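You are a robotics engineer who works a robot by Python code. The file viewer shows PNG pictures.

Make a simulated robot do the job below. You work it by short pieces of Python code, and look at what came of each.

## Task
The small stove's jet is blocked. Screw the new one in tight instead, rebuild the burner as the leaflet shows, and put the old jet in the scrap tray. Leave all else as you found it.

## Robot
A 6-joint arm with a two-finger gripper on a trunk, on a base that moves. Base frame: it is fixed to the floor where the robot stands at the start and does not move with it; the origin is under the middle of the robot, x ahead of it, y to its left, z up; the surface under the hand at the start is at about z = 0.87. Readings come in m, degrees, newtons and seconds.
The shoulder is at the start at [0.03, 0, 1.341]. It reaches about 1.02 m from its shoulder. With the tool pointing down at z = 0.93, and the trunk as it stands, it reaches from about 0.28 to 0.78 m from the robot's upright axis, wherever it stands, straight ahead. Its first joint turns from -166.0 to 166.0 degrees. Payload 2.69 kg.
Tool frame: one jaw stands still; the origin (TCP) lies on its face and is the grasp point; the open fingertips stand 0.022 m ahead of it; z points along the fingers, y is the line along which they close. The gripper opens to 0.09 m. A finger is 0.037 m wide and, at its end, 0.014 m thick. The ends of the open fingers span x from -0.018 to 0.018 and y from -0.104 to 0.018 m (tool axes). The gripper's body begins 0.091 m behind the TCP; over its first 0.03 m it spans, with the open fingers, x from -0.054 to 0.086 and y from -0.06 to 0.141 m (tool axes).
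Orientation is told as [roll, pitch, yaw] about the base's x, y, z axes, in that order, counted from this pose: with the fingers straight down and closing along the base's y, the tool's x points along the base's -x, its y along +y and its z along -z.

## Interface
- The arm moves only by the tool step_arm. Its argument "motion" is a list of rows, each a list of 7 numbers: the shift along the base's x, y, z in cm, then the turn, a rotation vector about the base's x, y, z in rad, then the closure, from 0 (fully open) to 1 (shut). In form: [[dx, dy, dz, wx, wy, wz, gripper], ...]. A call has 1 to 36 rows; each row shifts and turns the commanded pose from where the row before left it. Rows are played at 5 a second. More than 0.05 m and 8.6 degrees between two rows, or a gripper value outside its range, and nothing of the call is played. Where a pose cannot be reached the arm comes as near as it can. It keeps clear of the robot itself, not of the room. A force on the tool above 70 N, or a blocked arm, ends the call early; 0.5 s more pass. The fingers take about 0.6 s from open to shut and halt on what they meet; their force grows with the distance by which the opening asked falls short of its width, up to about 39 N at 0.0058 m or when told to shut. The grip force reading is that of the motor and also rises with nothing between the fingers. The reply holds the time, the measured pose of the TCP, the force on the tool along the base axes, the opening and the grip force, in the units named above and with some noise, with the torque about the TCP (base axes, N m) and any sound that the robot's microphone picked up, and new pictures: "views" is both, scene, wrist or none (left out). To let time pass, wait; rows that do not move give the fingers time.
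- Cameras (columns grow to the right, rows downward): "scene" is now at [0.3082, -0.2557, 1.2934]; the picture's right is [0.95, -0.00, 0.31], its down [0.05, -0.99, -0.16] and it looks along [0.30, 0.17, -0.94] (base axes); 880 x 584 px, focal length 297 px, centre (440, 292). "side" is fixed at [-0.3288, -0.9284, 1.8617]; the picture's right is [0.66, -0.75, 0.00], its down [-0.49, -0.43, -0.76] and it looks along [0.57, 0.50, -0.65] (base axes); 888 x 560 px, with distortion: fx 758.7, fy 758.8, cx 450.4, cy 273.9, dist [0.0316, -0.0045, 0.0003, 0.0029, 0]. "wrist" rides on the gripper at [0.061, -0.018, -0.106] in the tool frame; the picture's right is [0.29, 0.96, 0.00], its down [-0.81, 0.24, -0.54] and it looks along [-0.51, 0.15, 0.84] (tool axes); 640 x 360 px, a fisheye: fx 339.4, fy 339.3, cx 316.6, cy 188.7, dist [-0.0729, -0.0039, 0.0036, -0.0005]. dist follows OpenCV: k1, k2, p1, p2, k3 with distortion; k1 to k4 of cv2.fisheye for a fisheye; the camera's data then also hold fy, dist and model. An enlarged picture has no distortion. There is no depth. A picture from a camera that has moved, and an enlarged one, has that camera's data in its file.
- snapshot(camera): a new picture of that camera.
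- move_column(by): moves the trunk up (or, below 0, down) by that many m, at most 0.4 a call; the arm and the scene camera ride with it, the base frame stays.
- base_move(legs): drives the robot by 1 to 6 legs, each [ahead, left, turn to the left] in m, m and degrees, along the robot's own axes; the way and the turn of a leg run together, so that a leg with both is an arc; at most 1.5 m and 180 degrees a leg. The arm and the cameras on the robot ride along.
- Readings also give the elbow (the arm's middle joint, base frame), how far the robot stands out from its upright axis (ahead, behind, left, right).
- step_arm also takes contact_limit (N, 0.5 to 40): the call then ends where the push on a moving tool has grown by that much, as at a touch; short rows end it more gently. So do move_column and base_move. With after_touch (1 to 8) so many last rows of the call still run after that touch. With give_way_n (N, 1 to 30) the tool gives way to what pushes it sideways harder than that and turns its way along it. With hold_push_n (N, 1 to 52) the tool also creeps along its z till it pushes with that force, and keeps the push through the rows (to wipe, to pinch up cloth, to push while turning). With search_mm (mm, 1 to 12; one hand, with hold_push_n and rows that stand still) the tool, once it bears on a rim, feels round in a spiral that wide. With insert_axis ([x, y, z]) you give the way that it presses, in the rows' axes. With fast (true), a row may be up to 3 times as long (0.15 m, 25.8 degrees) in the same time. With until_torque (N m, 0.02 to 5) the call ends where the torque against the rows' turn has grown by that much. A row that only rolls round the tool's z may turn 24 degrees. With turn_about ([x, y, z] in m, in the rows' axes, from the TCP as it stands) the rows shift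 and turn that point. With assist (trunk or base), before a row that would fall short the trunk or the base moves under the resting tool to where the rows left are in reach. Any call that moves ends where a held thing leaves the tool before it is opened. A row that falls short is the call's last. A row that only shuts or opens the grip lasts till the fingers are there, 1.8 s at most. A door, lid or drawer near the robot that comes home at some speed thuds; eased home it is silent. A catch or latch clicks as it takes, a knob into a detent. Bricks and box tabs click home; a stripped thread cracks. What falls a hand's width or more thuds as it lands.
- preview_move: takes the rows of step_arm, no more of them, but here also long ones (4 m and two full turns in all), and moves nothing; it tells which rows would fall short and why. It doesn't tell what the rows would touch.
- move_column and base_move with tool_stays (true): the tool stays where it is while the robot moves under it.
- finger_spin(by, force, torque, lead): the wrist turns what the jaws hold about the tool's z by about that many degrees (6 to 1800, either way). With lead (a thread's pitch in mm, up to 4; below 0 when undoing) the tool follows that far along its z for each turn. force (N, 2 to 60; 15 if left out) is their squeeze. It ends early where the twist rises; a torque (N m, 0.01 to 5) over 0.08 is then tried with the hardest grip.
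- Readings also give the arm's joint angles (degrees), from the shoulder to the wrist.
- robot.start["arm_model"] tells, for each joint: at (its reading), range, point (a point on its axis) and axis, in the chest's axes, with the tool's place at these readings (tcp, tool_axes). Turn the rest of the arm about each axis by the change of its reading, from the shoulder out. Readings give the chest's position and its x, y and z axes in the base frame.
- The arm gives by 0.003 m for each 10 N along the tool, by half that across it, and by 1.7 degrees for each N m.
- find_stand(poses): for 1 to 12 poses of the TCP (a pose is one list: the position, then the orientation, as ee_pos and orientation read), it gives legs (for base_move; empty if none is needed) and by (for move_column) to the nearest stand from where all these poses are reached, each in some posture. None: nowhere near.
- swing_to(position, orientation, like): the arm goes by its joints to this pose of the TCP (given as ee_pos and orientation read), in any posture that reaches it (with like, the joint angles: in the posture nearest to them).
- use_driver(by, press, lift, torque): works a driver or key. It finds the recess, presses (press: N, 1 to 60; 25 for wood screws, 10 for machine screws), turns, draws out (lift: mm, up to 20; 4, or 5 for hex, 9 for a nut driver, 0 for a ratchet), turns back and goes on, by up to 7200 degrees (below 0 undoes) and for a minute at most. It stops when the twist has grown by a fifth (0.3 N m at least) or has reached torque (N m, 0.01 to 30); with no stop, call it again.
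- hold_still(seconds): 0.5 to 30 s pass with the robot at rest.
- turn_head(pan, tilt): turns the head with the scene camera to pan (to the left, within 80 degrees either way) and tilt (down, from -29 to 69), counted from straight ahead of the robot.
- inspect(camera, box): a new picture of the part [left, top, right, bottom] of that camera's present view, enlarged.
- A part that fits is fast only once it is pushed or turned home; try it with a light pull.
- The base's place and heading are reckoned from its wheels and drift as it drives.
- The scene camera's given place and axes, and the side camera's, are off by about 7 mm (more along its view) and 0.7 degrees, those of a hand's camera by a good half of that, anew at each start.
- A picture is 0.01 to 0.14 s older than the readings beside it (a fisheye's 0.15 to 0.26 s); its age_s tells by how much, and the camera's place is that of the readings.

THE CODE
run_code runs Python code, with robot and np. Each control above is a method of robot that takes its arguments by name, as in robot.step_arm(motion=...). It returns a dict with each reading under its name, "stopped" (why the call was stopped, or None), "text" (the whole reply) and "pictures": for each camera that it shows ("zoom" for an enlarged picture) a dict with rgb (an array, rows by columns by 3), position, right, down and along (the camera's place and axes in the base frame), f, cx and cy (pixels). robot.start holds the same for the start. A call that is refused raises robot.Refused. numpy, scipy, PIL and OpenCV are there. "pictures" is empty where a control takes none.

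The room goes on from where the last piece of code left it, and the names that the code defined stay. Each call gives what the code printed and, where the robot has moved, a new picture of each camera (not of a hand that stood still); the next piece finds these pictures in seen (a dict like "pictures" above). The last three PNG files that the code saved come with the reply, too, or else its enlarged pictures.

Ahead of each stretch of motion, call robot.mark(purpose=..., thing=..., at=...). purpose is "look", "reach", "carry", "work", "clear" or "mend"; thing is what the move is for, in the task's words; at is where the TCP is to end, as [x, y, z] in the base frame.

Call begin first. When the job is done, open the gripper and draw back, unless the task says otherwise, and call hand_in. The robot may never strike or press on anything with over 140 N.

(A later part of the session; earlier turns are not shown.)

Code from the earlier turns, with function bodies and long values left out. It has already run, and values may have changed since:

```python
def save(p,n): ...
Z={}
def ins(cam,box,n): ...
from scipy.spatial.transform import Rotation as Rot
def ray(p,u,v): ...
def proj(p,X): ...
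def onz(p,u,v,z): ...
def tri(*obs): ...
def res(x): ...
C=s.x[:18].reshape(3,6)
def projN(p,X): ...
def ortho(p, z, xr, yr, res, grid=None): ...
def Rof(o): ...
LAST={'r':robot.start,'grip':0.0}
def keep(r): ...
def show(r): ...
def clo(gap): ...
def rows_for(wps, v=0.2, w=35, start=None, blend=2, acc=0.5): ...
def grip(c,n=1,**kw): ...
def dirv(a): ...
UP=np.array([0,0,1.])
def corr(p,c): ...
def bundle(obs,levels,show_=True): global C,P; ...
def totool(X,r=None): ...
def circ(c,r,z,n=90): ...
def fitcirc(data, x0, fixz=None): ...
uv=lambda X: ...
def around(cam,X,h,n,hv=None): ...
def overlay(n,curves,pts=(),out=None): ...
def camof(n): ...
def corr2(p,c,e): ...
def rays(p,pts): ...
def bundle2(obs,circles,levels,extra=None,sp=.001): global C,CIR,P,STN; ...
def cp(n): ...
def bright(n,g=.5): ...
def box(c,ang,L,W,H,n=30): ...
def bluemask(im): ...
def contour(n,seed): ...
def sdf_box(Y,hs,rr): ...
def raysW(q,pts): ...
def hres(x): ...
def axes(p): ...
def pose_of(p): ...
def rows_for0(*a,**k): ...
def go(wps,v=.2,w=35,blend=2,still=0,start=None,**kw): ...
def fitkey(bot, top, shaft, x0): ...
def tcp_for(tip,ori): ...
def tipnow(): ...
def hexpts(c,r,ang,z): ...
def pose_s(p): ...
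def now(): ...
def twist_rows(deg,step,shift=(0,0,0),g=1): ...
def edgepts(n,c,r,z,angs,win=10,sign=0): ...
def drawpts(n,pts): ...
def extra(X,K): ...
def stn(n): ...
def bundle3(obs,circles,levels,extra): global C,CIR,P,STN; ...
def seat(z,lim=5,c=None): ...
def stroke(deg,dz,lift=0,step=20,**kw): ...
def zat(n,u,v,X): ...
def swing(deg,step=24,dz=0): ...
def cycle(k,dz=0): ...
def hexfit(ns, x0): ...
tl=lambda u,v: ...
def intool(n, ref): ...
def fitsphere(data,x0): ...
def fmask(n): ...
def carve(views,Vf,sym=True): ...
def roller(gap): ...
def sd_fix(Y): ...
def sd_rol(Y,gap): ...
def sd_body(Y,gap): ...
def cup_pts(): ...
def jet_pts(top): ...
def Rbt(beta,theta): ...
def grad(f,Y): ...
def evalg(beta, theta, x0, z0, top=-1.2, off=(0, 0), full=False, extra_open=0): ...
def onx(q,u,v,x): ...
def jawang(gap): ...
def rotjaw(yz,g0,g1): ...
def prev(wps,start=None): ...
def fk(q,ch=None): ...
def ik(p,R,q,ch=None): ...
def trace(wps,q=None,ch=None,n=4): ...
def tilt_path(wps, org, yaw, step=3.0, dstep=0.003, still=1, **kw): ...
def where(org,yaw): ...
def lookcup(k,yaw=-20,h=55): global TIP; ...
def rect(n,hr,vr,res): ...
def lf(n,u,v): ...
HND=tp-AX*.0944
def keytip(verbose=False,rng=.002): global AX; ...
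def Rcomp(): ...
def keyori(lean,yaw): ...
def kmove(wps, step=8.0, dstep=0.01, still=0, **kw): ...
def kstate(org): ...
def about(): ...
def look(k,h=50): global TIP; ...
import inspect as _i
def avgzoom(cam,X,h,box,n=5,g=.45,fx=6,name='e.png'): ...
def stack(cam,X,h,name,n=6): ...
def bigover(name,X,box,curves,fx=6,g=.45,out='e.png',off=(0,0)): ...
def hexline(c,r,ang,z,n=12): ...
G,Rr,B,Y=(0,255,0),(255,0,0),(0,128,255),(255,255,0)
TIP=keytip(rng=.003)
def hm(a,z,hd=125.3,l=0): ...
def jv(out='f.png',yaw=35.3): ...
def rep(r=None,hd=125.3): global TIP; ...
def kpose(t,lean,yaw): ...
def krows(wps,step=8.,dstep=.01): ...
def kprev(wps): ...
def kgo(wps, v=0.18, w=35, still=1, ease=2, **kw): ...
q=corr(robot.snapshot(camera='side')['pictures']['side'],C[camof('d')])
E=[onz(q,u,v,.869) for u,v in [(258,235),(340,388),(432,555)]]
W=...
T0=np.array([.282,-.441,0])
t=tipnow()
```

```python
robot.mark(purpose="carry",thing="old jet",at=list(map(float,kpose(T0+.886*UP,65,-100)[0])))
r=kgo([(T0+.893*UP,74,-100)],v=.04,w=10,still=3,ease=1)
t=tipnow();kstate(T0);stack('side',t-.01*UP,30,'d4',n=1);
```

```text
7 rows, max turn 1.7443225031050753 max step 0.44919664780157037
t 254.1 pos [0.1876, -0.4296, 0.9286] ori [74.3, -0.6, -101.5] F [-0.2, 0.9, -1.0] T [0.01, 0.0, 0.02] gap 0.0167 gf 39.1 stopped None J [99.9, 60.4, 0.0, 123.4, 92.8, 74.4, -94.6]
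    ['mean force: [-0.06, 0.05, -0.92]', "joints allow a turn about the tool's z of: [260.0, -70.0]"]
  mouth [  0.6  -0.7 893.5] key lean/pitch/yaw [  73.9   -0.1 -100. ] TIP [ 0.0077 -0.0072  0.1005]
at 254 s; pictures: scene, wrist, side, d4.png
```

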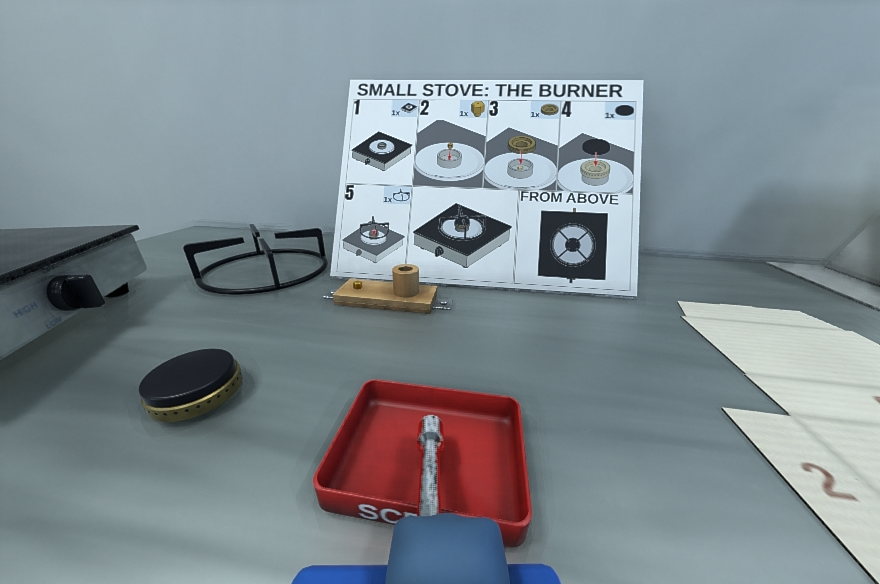

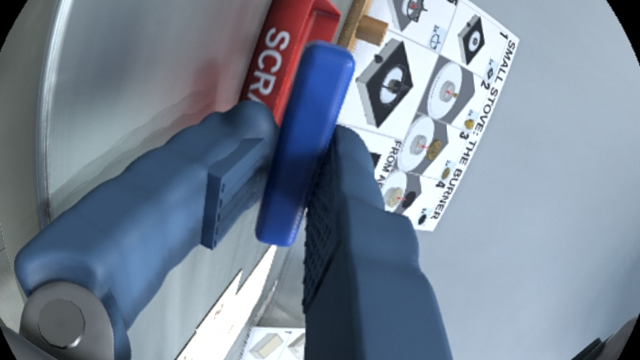

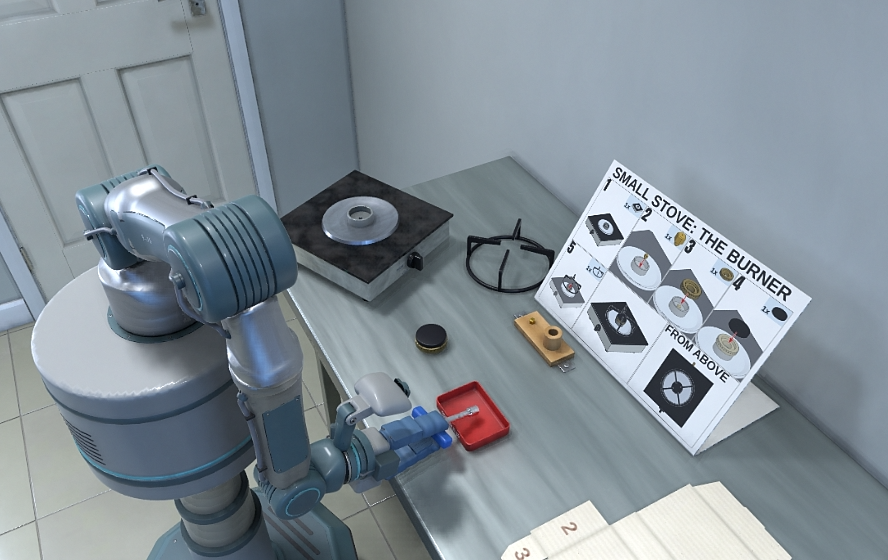

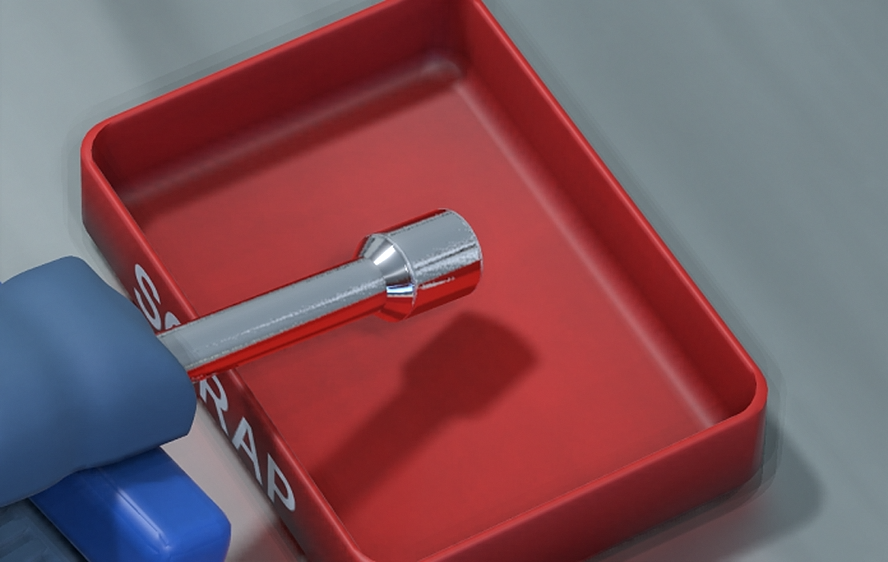

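```python
def dark(name):
    q=cp(name);im=q['rgb'].astype(int);u,v=proj(q,tipnow()+dirv(-10)*.008-.006*UP);u,v=int(u),int(v)
    c=im[max(0,v-110):v+130,max(0,u-110):u+130];return int(((c[...,0]<70)&(c[...,0]-c[...,1]<30)).sum())
print(dark('d4'))
r=kgo([(T0+.889*UP,69,-100)],v=.04,w=12,still=3,ease=1)
t=tipnow();kstate(T0);stack('side',t-.01*UP,30,'d4',n=1);print(dark('d4'))
```

```text
122
7 rows, max turn 1.650266224794188 max step 0.15158610558131494
t 255.6 pos [0.1904, -0.4321, 0.932] ori [69.0, -0.4, -101.5] F [-0.9, 0.0, -0.2] T [0.01, 0.03, 0.03] gap 0.0167 gf 39.0 stopped None J [98.5, 56.8, 0.0, 124.9, 93.8, 69.2, -92.4]
    ['mean force: [0.16, 0.18, -0.77]', "joints allow a turn about the tool's z of: [260.0, -80.0]"]
  mouth [ -0.3  -2.1 888.5] key lean/pitch/yaw [  68.8    0.2 -100. ] TIP [ 0.0077 -0.0072  0.1005]
752
at 256 s; pictures: scene, wrist, side, d4.png
```

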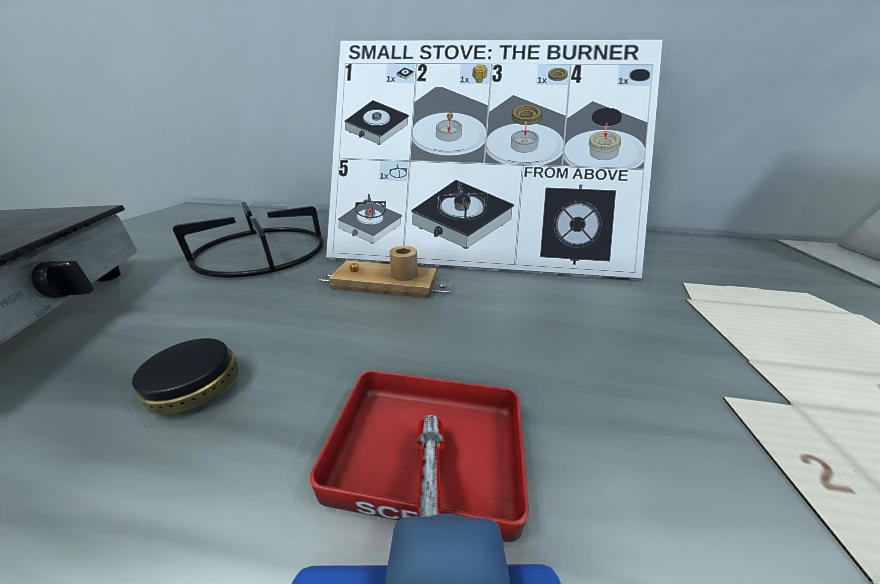

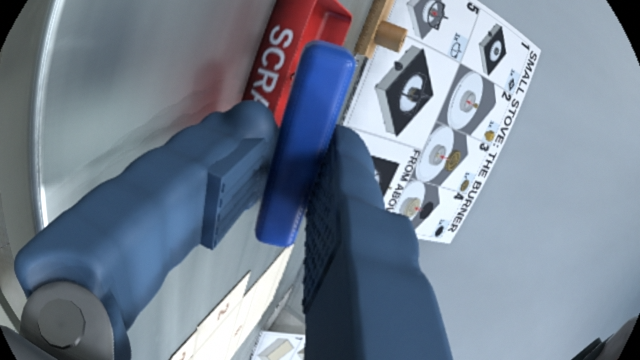

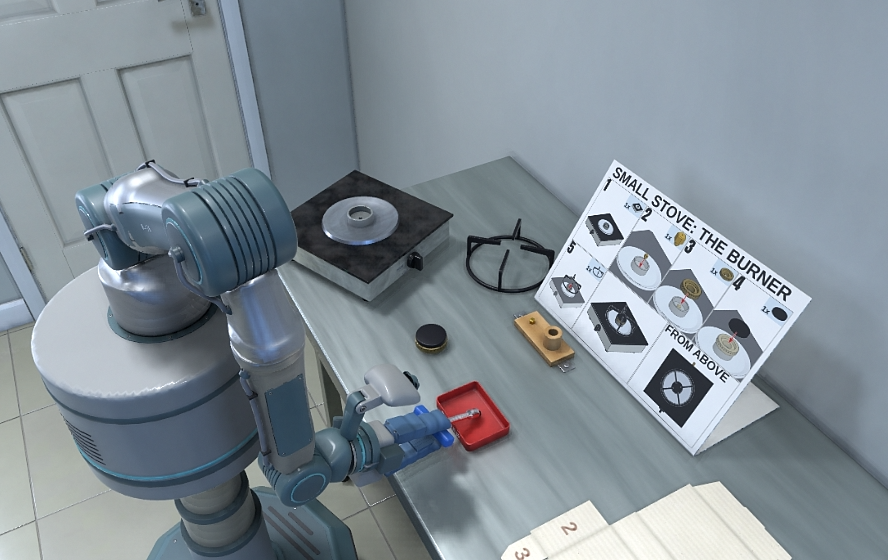

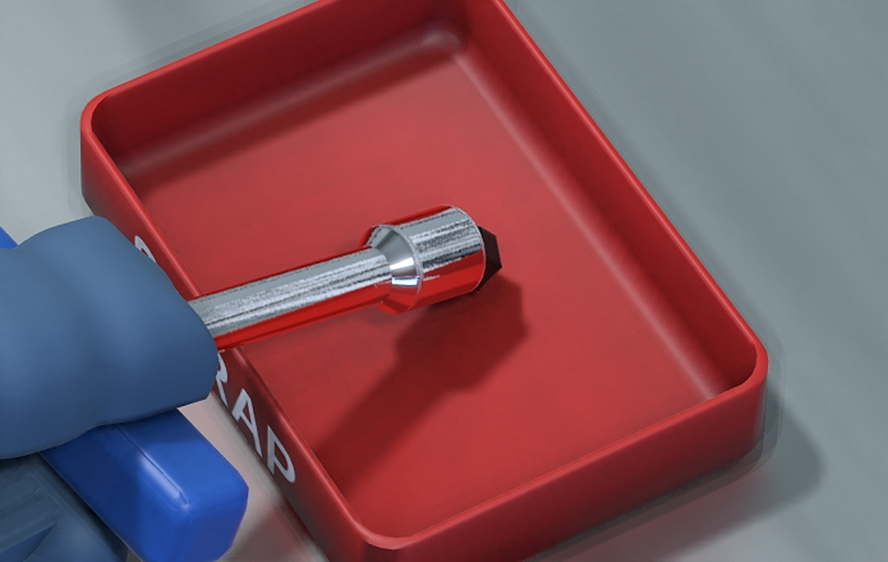

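```python
r=kgo([(T0+.889*UP-dirv(-10)*.004,48,-100)],v=.04,w=25,still=2,ease=1)
t=tipnow();kstate(T0);stack('side',t-.01*UP,30,'d4',n=1);stack('scene',t-.01*UP,50,'s4',n=1);
```

```text
8 rows, max turn 4.167233985619158 max step 0.09256865064714798
t 257.3 pos [0.2073, -0.4315, 0.9643] ori [48.4, -1.4, -101.5] F [1.0, -0.1, -1.0] T [-0.03, 0.03, -0.03] gap 0.0167 gf 38.6 stopped None J [89.5, 40.8, 0.0, 130.6, 95.6, 47.0, -80.6]
    ['mean force: [-0.33, -0.07, -0.79]', "joints allow a turn about the tool's z of: [250.0, -90.0]"]
  mouth [ -4.    2.  889.3] key lean/pitch/yaw [  48.1   -0.3 -100.2] TIP [ 0.0077 -0.0072  0.1005]
at 257 s; pictures: scene, wrist, side, d4.png, s4.png
```

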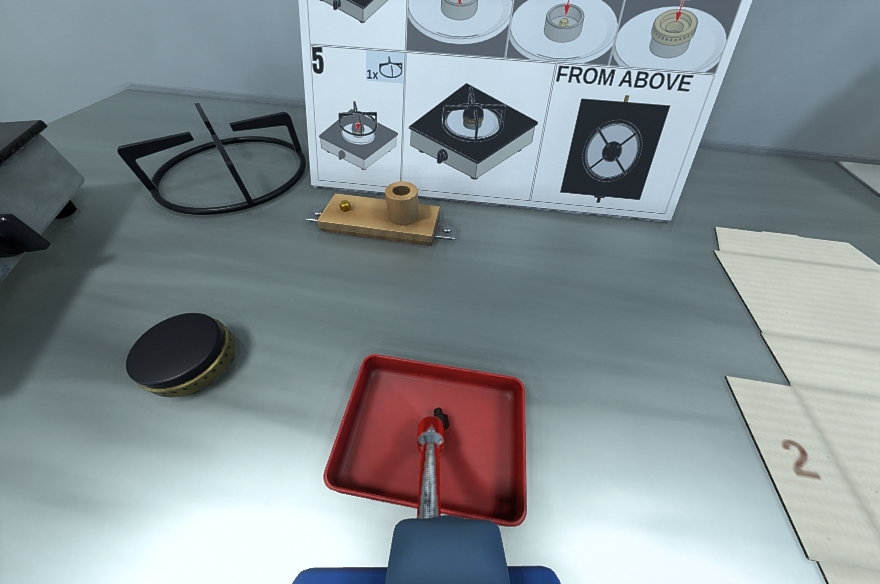

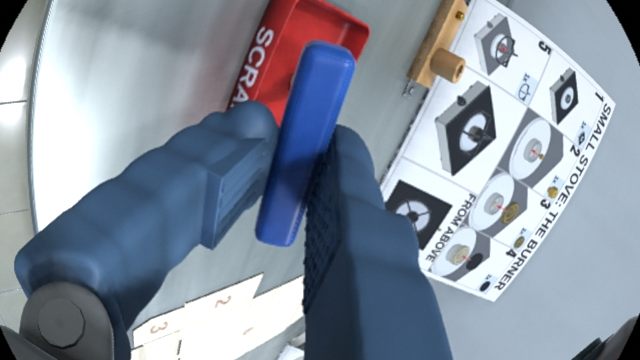

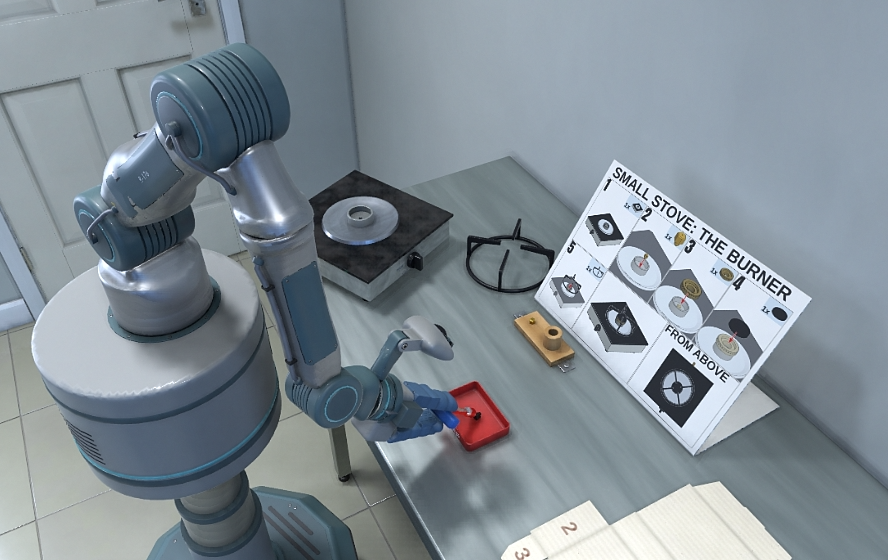

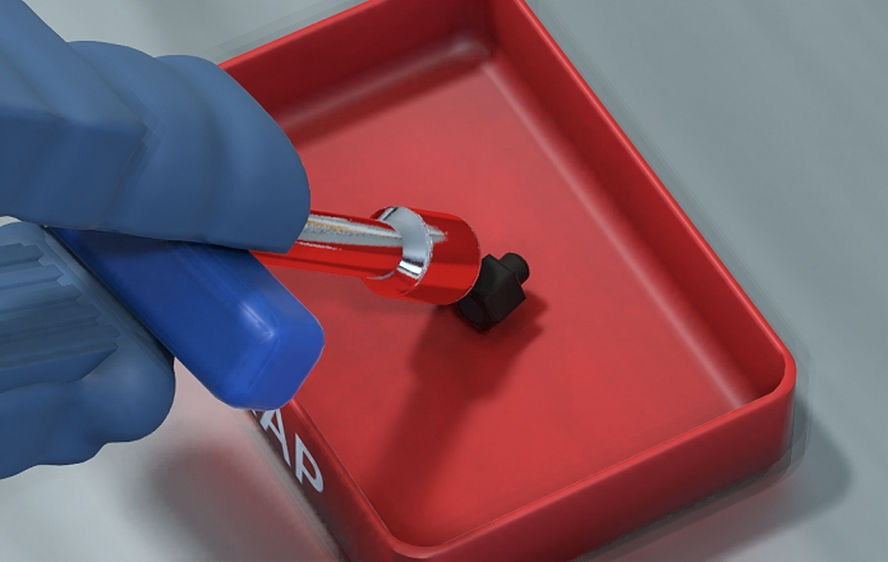

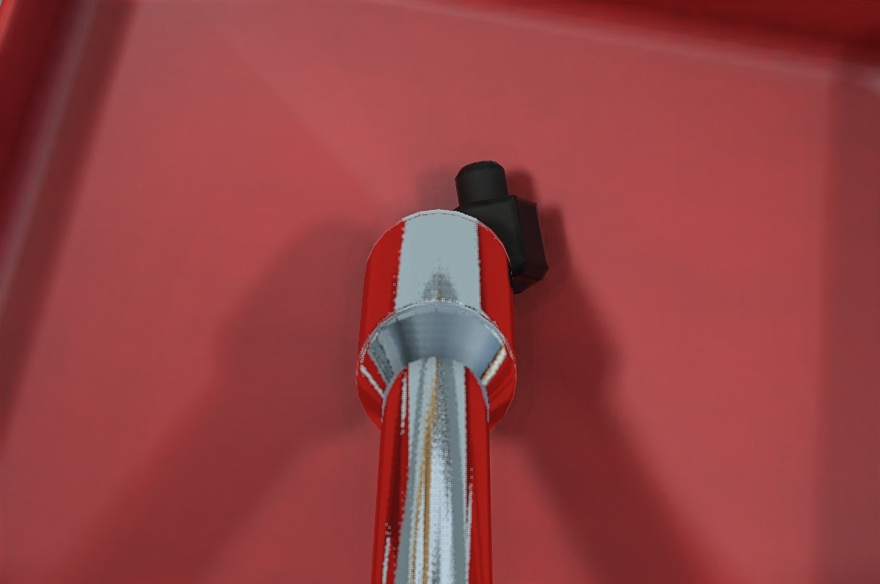

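```python
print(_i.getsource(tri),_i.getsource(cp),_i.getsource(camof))
ins('scene',[315,178,435,250],'s5');ins('side',[505,300,585,375],'d5')
NJ=np.array([.5106,-.3858,.8933]);TUBE=np.array([.4892,-.445,.9157]);BT=.8844
for n in('s5','d5'):
    overlay(n,[hexline(NJ,.00575,40,NJ[2]-.0011),hexline(NJ,.00575,40,NJ[2]-.008),circ(TUBE,.009,TUBE[2]),circ(TUBE,.0155,TUBE[2]-.0005),circ(TUBE,.0155,BT),np.concatenate([np.linspace([*a,BT],[*b,BT],60) for a,b in [((.495,-.357),(.541,-.374)),((.541,-.374),(.501,-.486)),((.501,-.486),(.454,-.469)),((.454,-.469),(.495,-.357))]])],[NJ],out=n+'o')
Z['sdf']=robot.snapshot(camera='side')['pictures']['side'];q=cp('sdf')
bl=onz(q,535,299,.871);br=onz(q,695,455,.871);print(bl,br,[ (b@dirv(-20),b@dirv(70)) for b in(bl,br)])
for (u,v),b in zip([(614,160),(811,297)],(bl,br)):
    o,d_=ray(q,u,v);s=(b@dirv(70)-o@dirv(70))/(d_@dirv(70));X=o+s*d_;print(X,X@dirv(-20))
```

```text
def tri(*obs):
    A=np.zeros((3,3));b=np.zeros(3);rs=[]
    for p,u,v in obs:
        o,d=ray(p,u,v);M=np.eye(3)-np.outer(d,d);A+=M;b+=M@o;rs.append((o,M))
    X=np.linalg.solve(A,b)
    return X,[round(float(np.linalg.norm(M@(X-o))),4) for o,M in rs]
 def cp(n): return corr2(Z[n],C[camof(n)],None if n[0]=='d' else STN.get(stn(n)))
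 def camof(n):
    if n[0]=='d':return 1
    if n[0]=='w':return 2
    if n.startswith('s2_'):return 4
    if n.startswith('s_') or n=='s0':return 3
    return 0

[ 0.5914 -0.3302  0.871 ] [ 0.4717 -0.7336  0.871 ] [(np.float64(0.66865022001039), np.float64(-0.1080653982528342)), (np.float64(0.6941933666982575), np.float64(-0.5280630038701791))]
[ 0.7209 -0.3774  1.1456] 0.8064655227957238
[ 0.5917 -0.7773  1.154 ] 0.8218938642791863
at 257 s; pictures: d5.png, s5o.png, d5o.png
```

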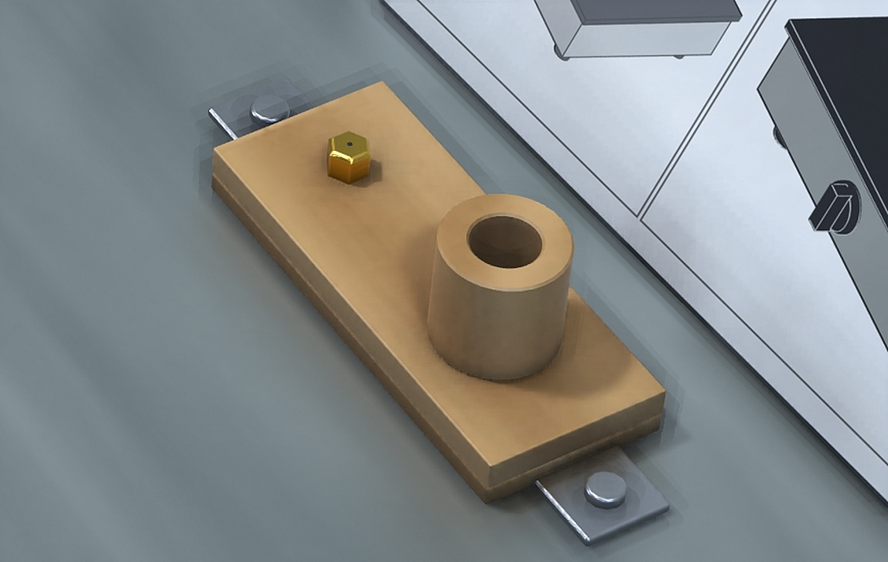

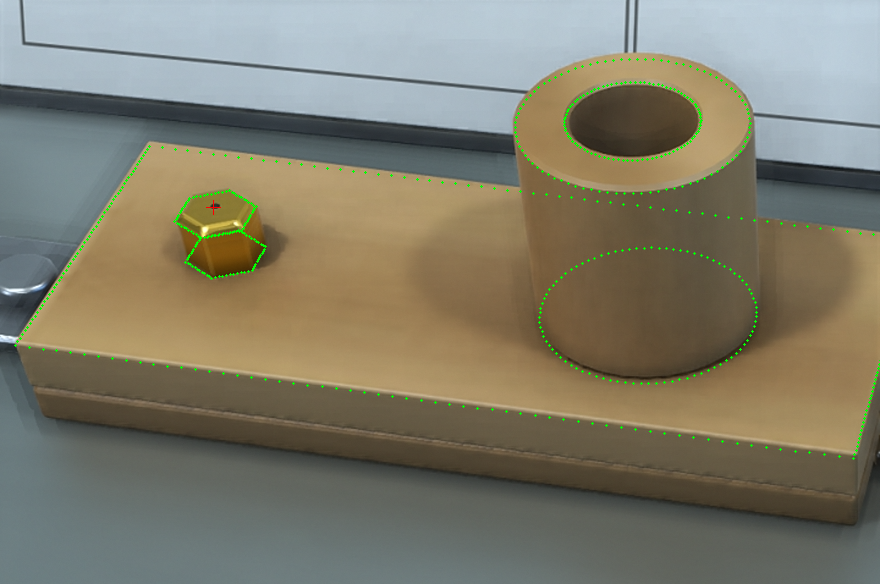

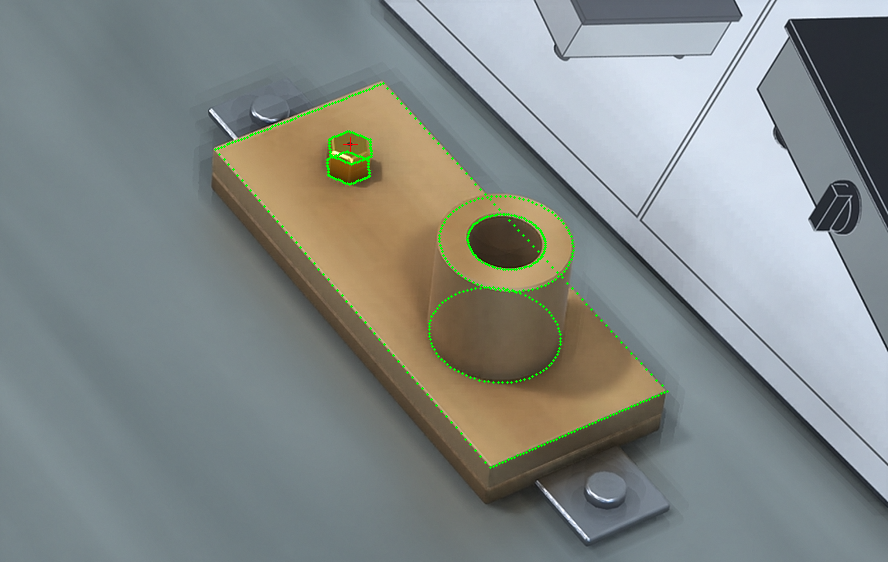

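```python
BT=.8853;NB=np.array([NJ[0],NJ[1],BT])
def nm(a,z,hd=-20,l=0): return NB+dirv(hd)*a/1000+dirv(hd-90)*l/1000+UP*z/1000
W=[(np.array([.285,-.437,.922]),43,-101),(np.array([.39,-.40,.945]),24,-105),(nm(-18,36),10,-110),(nm(-2.5,20),8,-110)]
kprev(W)
robot.mark(purpose="reach",thing="new jet",at=list(map(float,kpose(nm(.4,1.6),8,-110)[0])))
r=kgo(W,v=.16,w=32,still=2)
TIP=keytip(rng=.003);kstate(NB)
stack('scene',NJ,22,'s5',n=2);overlay('s5',[hexline(NJ,.00575,40,NJ[2]-.0011),hexline(NJ,.00575,40,NJ[2]-.008)],[NJ],out='s5o')
stack('side',NJ,10,'d5',n=1);overlay('d5',[hexline(NJ,.00575,40,NJ[2]-.0011),hexline(NJ,.00575,40,NJ[2]-.008)],[NJ,tipnow()],out='d5o')
```

```text
every row is in reach
13 rows, max turn 5.483943036577099 max step 3.6899174092729936
t 260.8 pos [0.4994, -0.3882, 1.0064] ori [8.3, -1.4, -110.0] F [-0.2, -0.6, -1.4] T [0.0, -0.01, 0.01] gap 0.0167 gf 38.5 stopped None J [40.2, 39.6, 0.0, 97.7, 2.9, 34.3, 67.5]
    ['mean force: [-0.08, -0.07, -0.97]', "joints allow a turn about the tool's z of: [100.0, -240.0]"]
  mouth [-3.9  2.1 19.1] key lean/pitch/yaw [   6.9    0.9 -109.8] TIP [ 0.0087 -0.0091  0.1005]
at 261 s; pictures: scene, wrist, side, s5o.png, d5.png, d5o.png
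```

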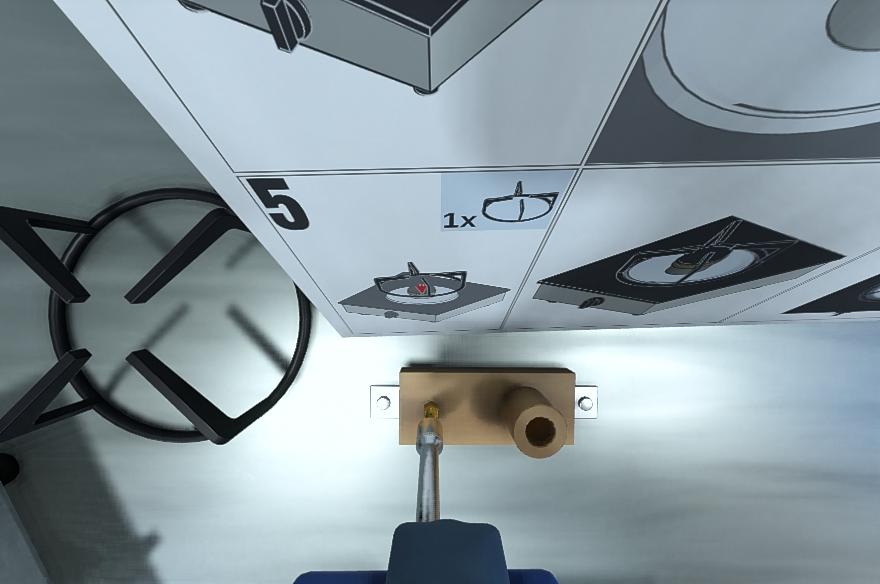

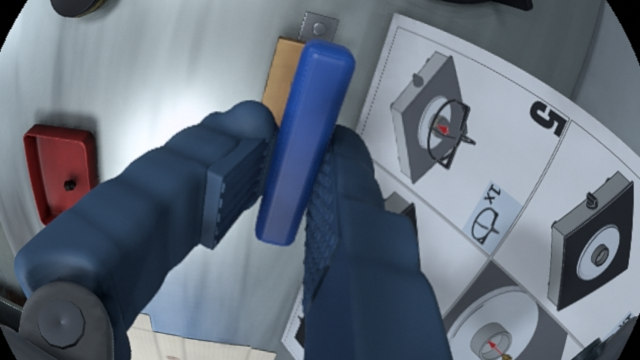

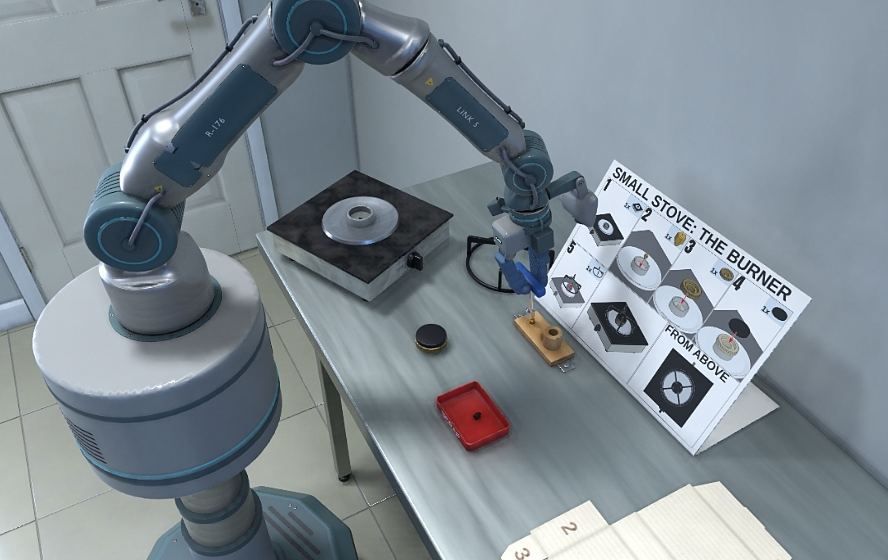

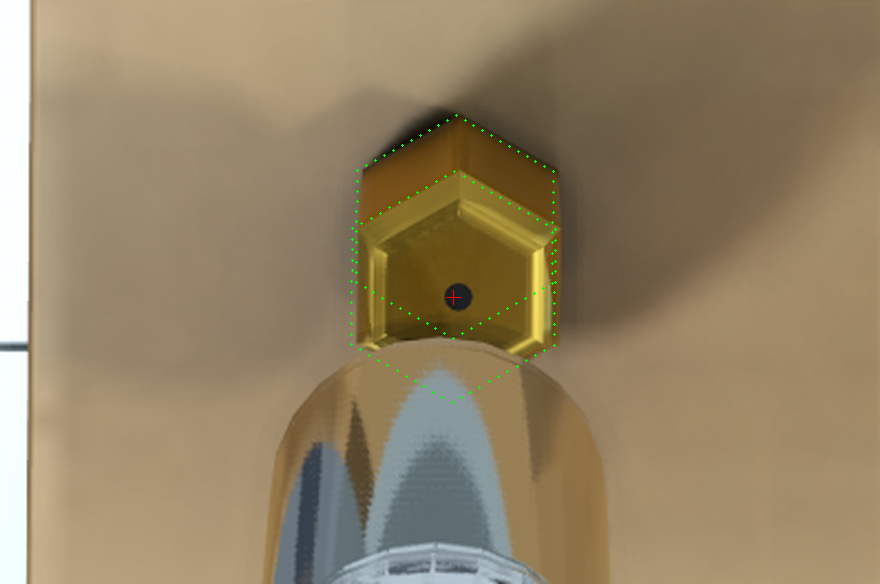

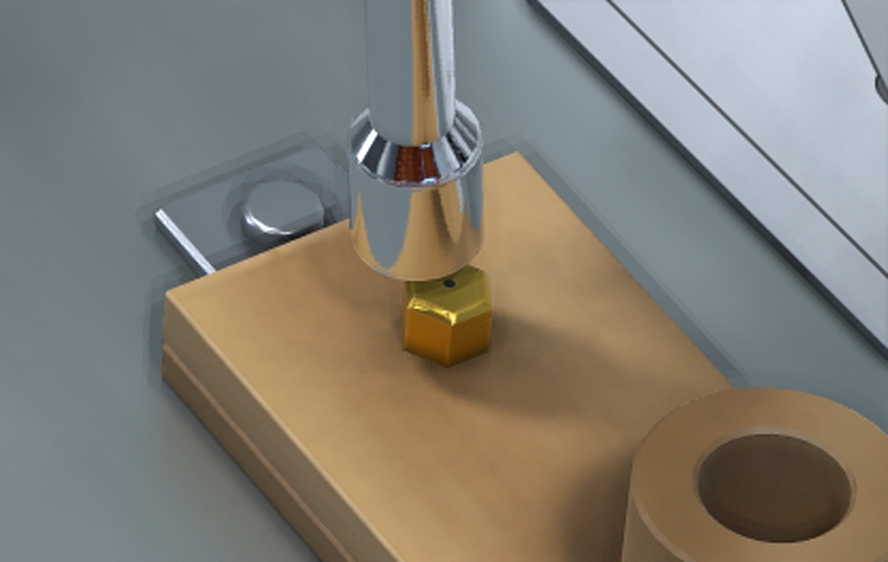

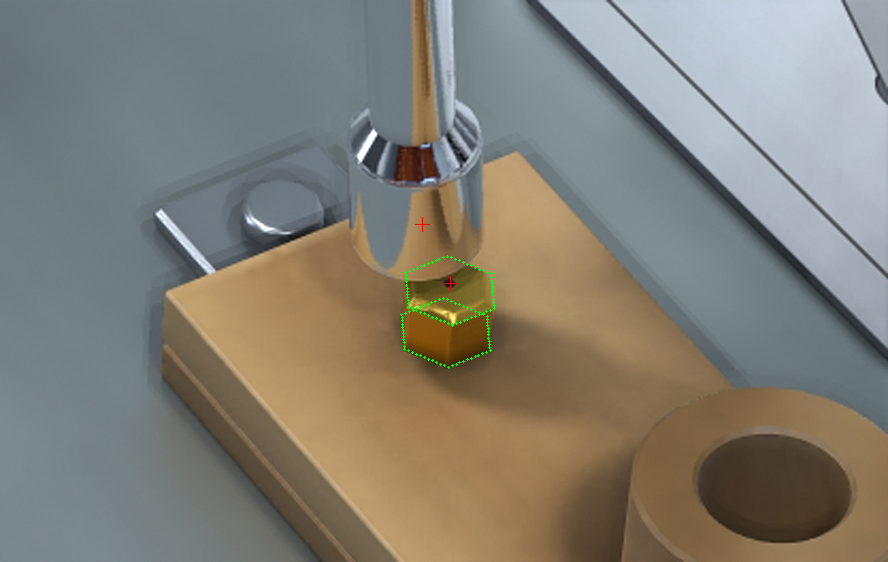

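```python
print(keytip(verbose=True,rng=.002))
NJ=NJ+.0002*dirv(-110);NB=np.array([NJ[0],NJ[1],BT])
def rep(r=None,hd=-20,org=None,kt=True):
    global TIP
    org=ORG if org is None else org
    if kt:TIP=keytip(rng=.002)
    p,o=now();rv=Rof(o)@TIP;t=p+rv;e=(Rot.from_euler('xyz',o,degrees=True)*Rcomp().inv()).as_euler('xyz',degrees=True);dd=(t-org)*1000
    r=r or LAST['r'];F=np.array(r.get('mean force',r['wrist_force']));T=np.array(r['wrist_torque']);M=T-np.cross(rv,F+[0,0,.9])
    print('t %.1f along %.1f lat %.1f z %.1f lean %.1f pitch %.1f yaw %.1f TIP %.1f %.1f| F along %.2f lat %.2f z %.2f | T lat %.2f along %.2f z %.2f | couple %.2f'%(r['t'],dd@dirv(hd),dd@dirv(hd-90),dd[2],*e,TIP[0]*1000,TIP[1]*1000,F@dirv(hd),F@dirv(hd-90),F[2],T@dirv(hd-90),T@dirv(hd),T[2],M@dirv(hd-90)))
    return t,F
ORG=NB
r=kmove([(nm(-1.0,13),7,-110),(nm(-.7,10),7,-110)],step=2,dstep=.004,still=2);t,F=rep()
stack('side',NJ,10,'d5',n=1);
```

```text
[ 0.0087 -0.0091  0.1005]
t 261.9 pos [0.5032, -0.3888, 0.998] ori [8.3, -2.1, -110.6] F [-0.3, -0.3, -1.4] T [-0.06, -0.02, -0.05] gap 0.0167 gf 39.6 stopped None J [39.8, 40.5, 0.0, 97.6, 1.4, 33.3, 69.5]
    ['mean force: [0.37, 0.09, -0.68]', "joints allow a turn about the tool's z of: [100.0, -240.0]"]
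t 261.9 along -2.0 lat -0.3 z 11.2 lean 7.0 pitch 0.1 yaw -110.3 TIP 8.6 -8.9| F along 0.32 lat -0.21 z -0.68 | T lat 0.04 along -0.05 z -0.05 | couple 0.01
at 262 s; pictures: scene, wrist, side, k.png, d5.png
```

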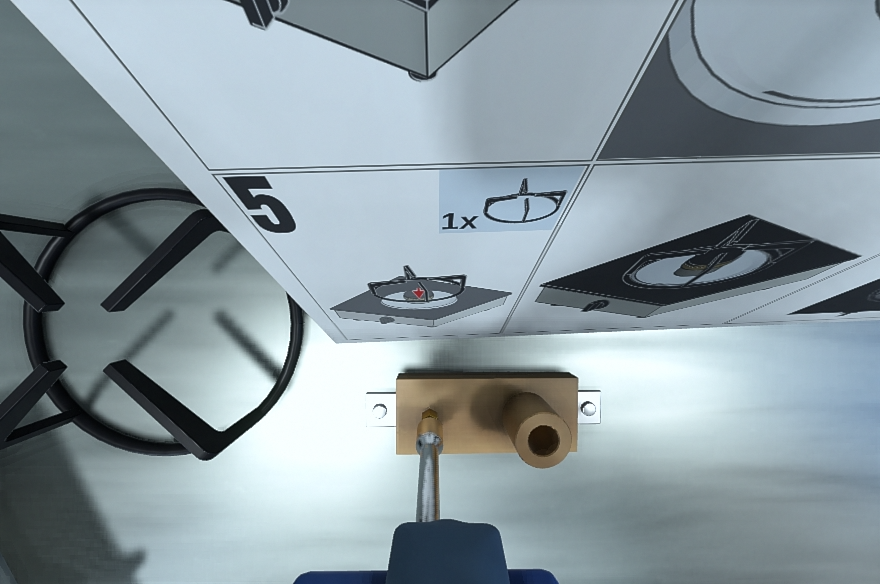

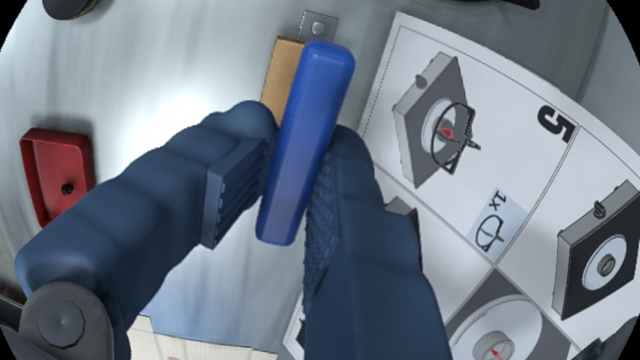

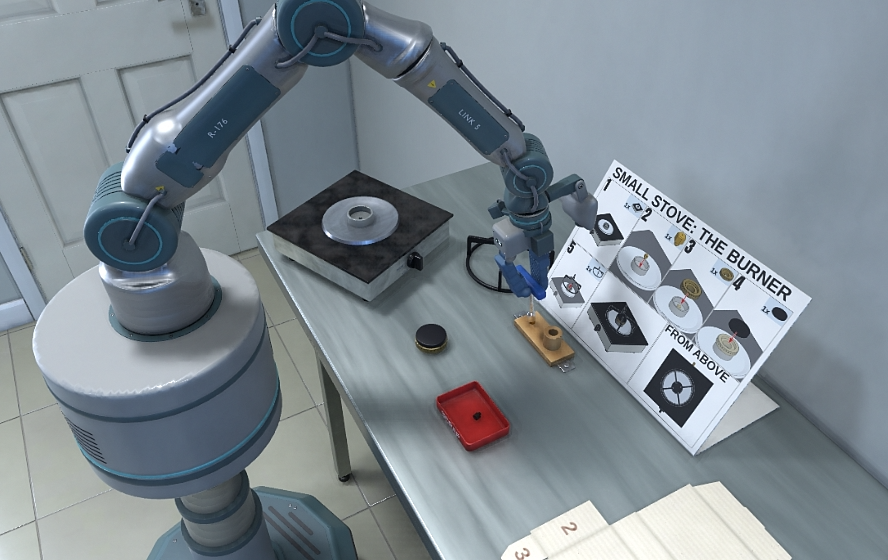

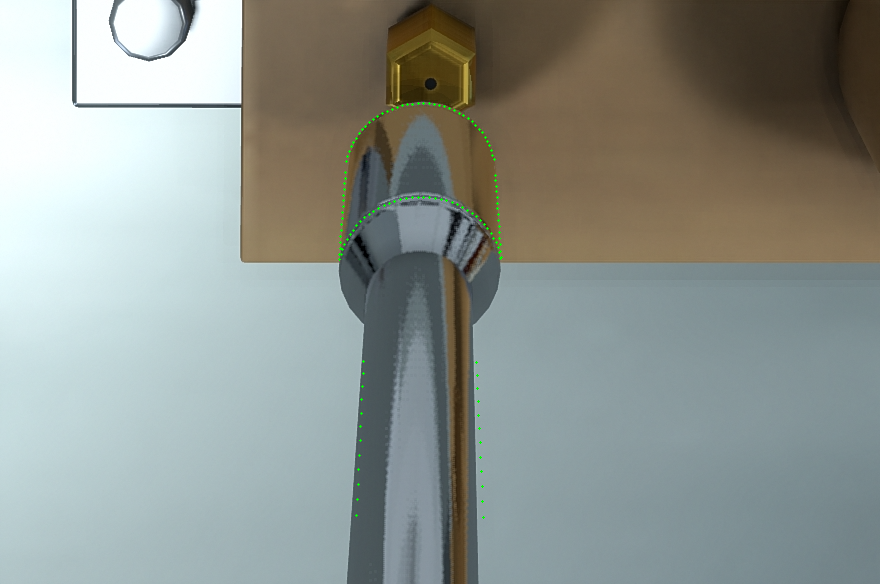

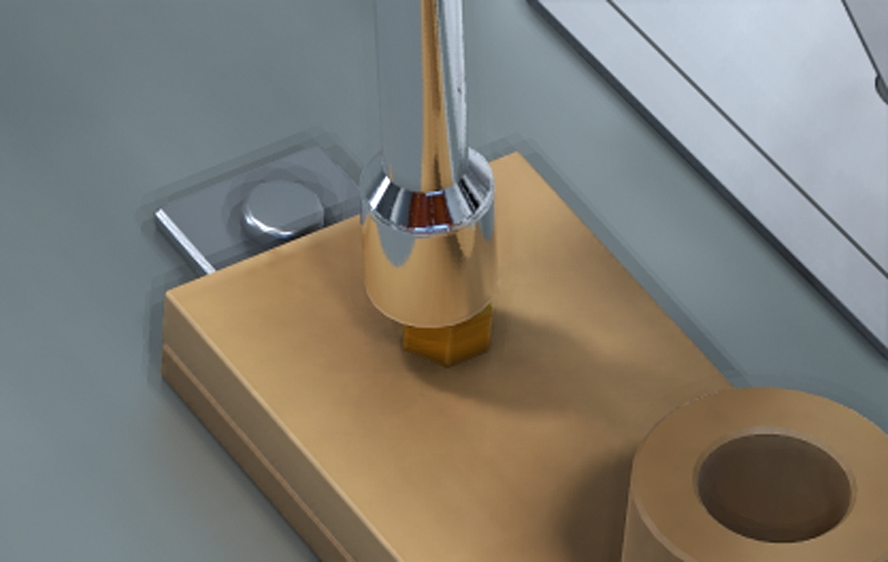

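```python
HND=HND+[.0007,0,0]
r=kmove([(nm(-.3,10.2),7,-110),(nm(.5,1.6),7,-110)],step=2,dstep=.0018,still=2,contact_limit=3);t,F=rep()
stack('side',NJ,10,'d5',n=1);
```

```text
t 263.9 pos [0.5064, -0.3911, 0.9892] ori [8.1, -2.0, -110.1] F [-0.6, -0.3, -0.5] T [-0.03, 0.0, 0.01] gap 0.0167 gf 38.5 stopped None J [39.7, 41.7, 0.0, 96.9, 1.5, 32.9, 69.0]
    ['mean force: [-0.24, -0.09, -0.97]', "joints allow a turn about the tool's z of: [100.0, -240.0]"]
t 263.9 along 1.2 lat 0.1 z 1.9 lean 6.9 pitch -0.3 yaw -109.9 TIP 8.7 -8.9| F along -0.19 lat 0.17 z -0.97 | T lat 0.01 along -0.03 z 0.01 | couple 0.03
at 264 s; pictures: scene, wrist, side, d5.png
```

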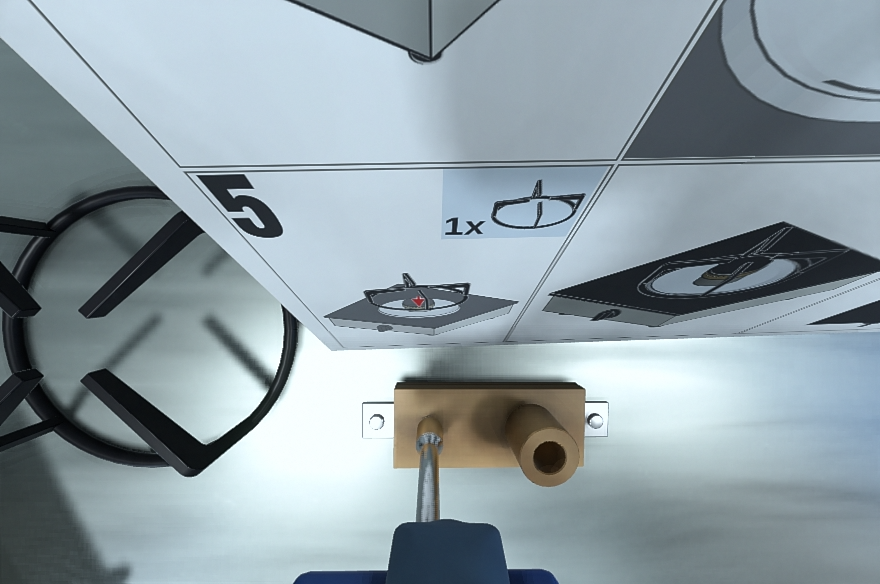

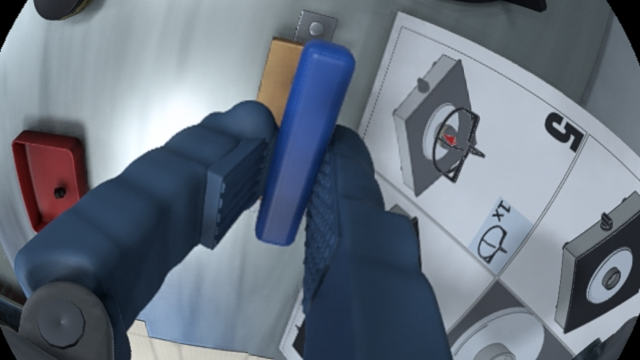

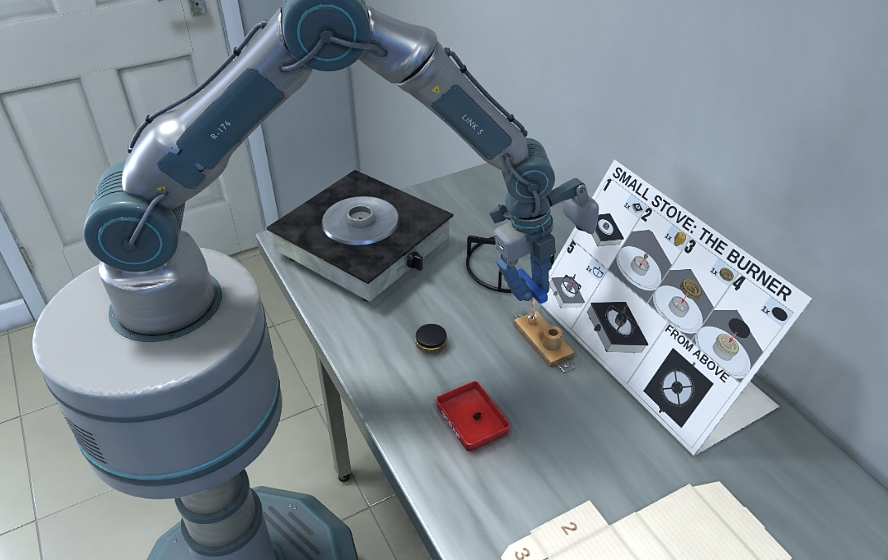

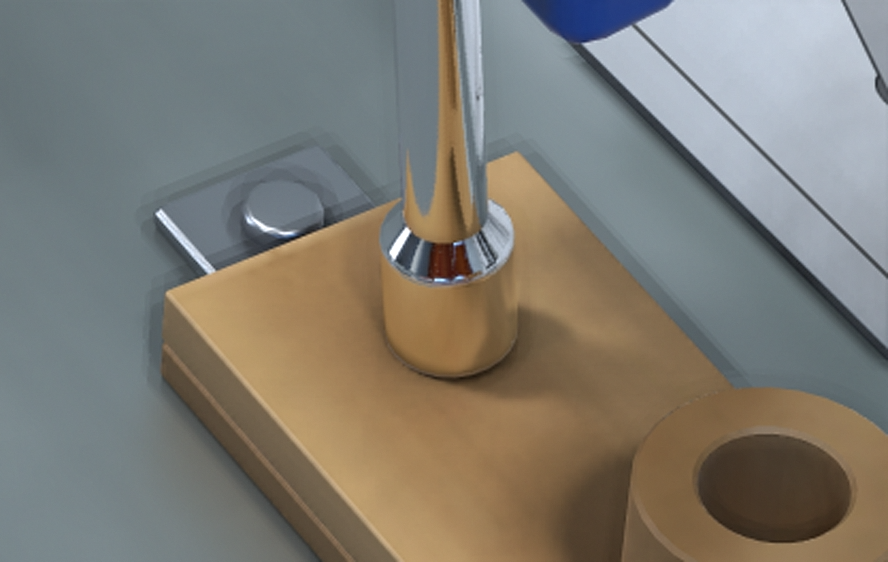

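```python
def nv(out='f.png',X=None):
    X=NB+.004*UP if X is None else X
    stack('side',X,4,'d5',n=3);bigover('d5',X,(110,70),[(circ(NB,.0035,BT),B),(hexline(NB,.00575,40,BT),Rr)],fx=4,g=.7,out=out)
robot.mark(purpose="work",thing="new jet",at=list(map(float,kpose(nm(3,8),16,-110)[0])))
r=kmove([(nm(1.3,2.4),15,-110),(nm(2.6,2.4),15,-110)],step=2,dstep=.0007,still=3);t,F=rep()
```

```text
t 266.0 pos [0.4922, -0.3856, 0.9885] ori [15.9, -2.0, -110.6] F [-3.2, 1.3, 2.3] T [0.1, 0.26, -0.01] gap 0.0167 gf 38.6 stopped None J [41.3, 38.4, 0.0, 105.6, 10.7, 20.6, 59.4]
    ['mean force: [-2.61, 0.71, 2.17]', "joints allow a turn about the tool's z of: [110.0, -230.0]"]
t 266.0 along 1.3 lat -0.0 z 3.0 lean 14.7 pitch -0.3 yaw -110.1 TIP 8.7 -8.8| F along -2.70 lat 0.23 z 2.17 | T lat -0.28 along 0.01 z -0.01 | couple -0.07
at 266 s; pictures: scene, wrist, side, 1087_zoom.png
```

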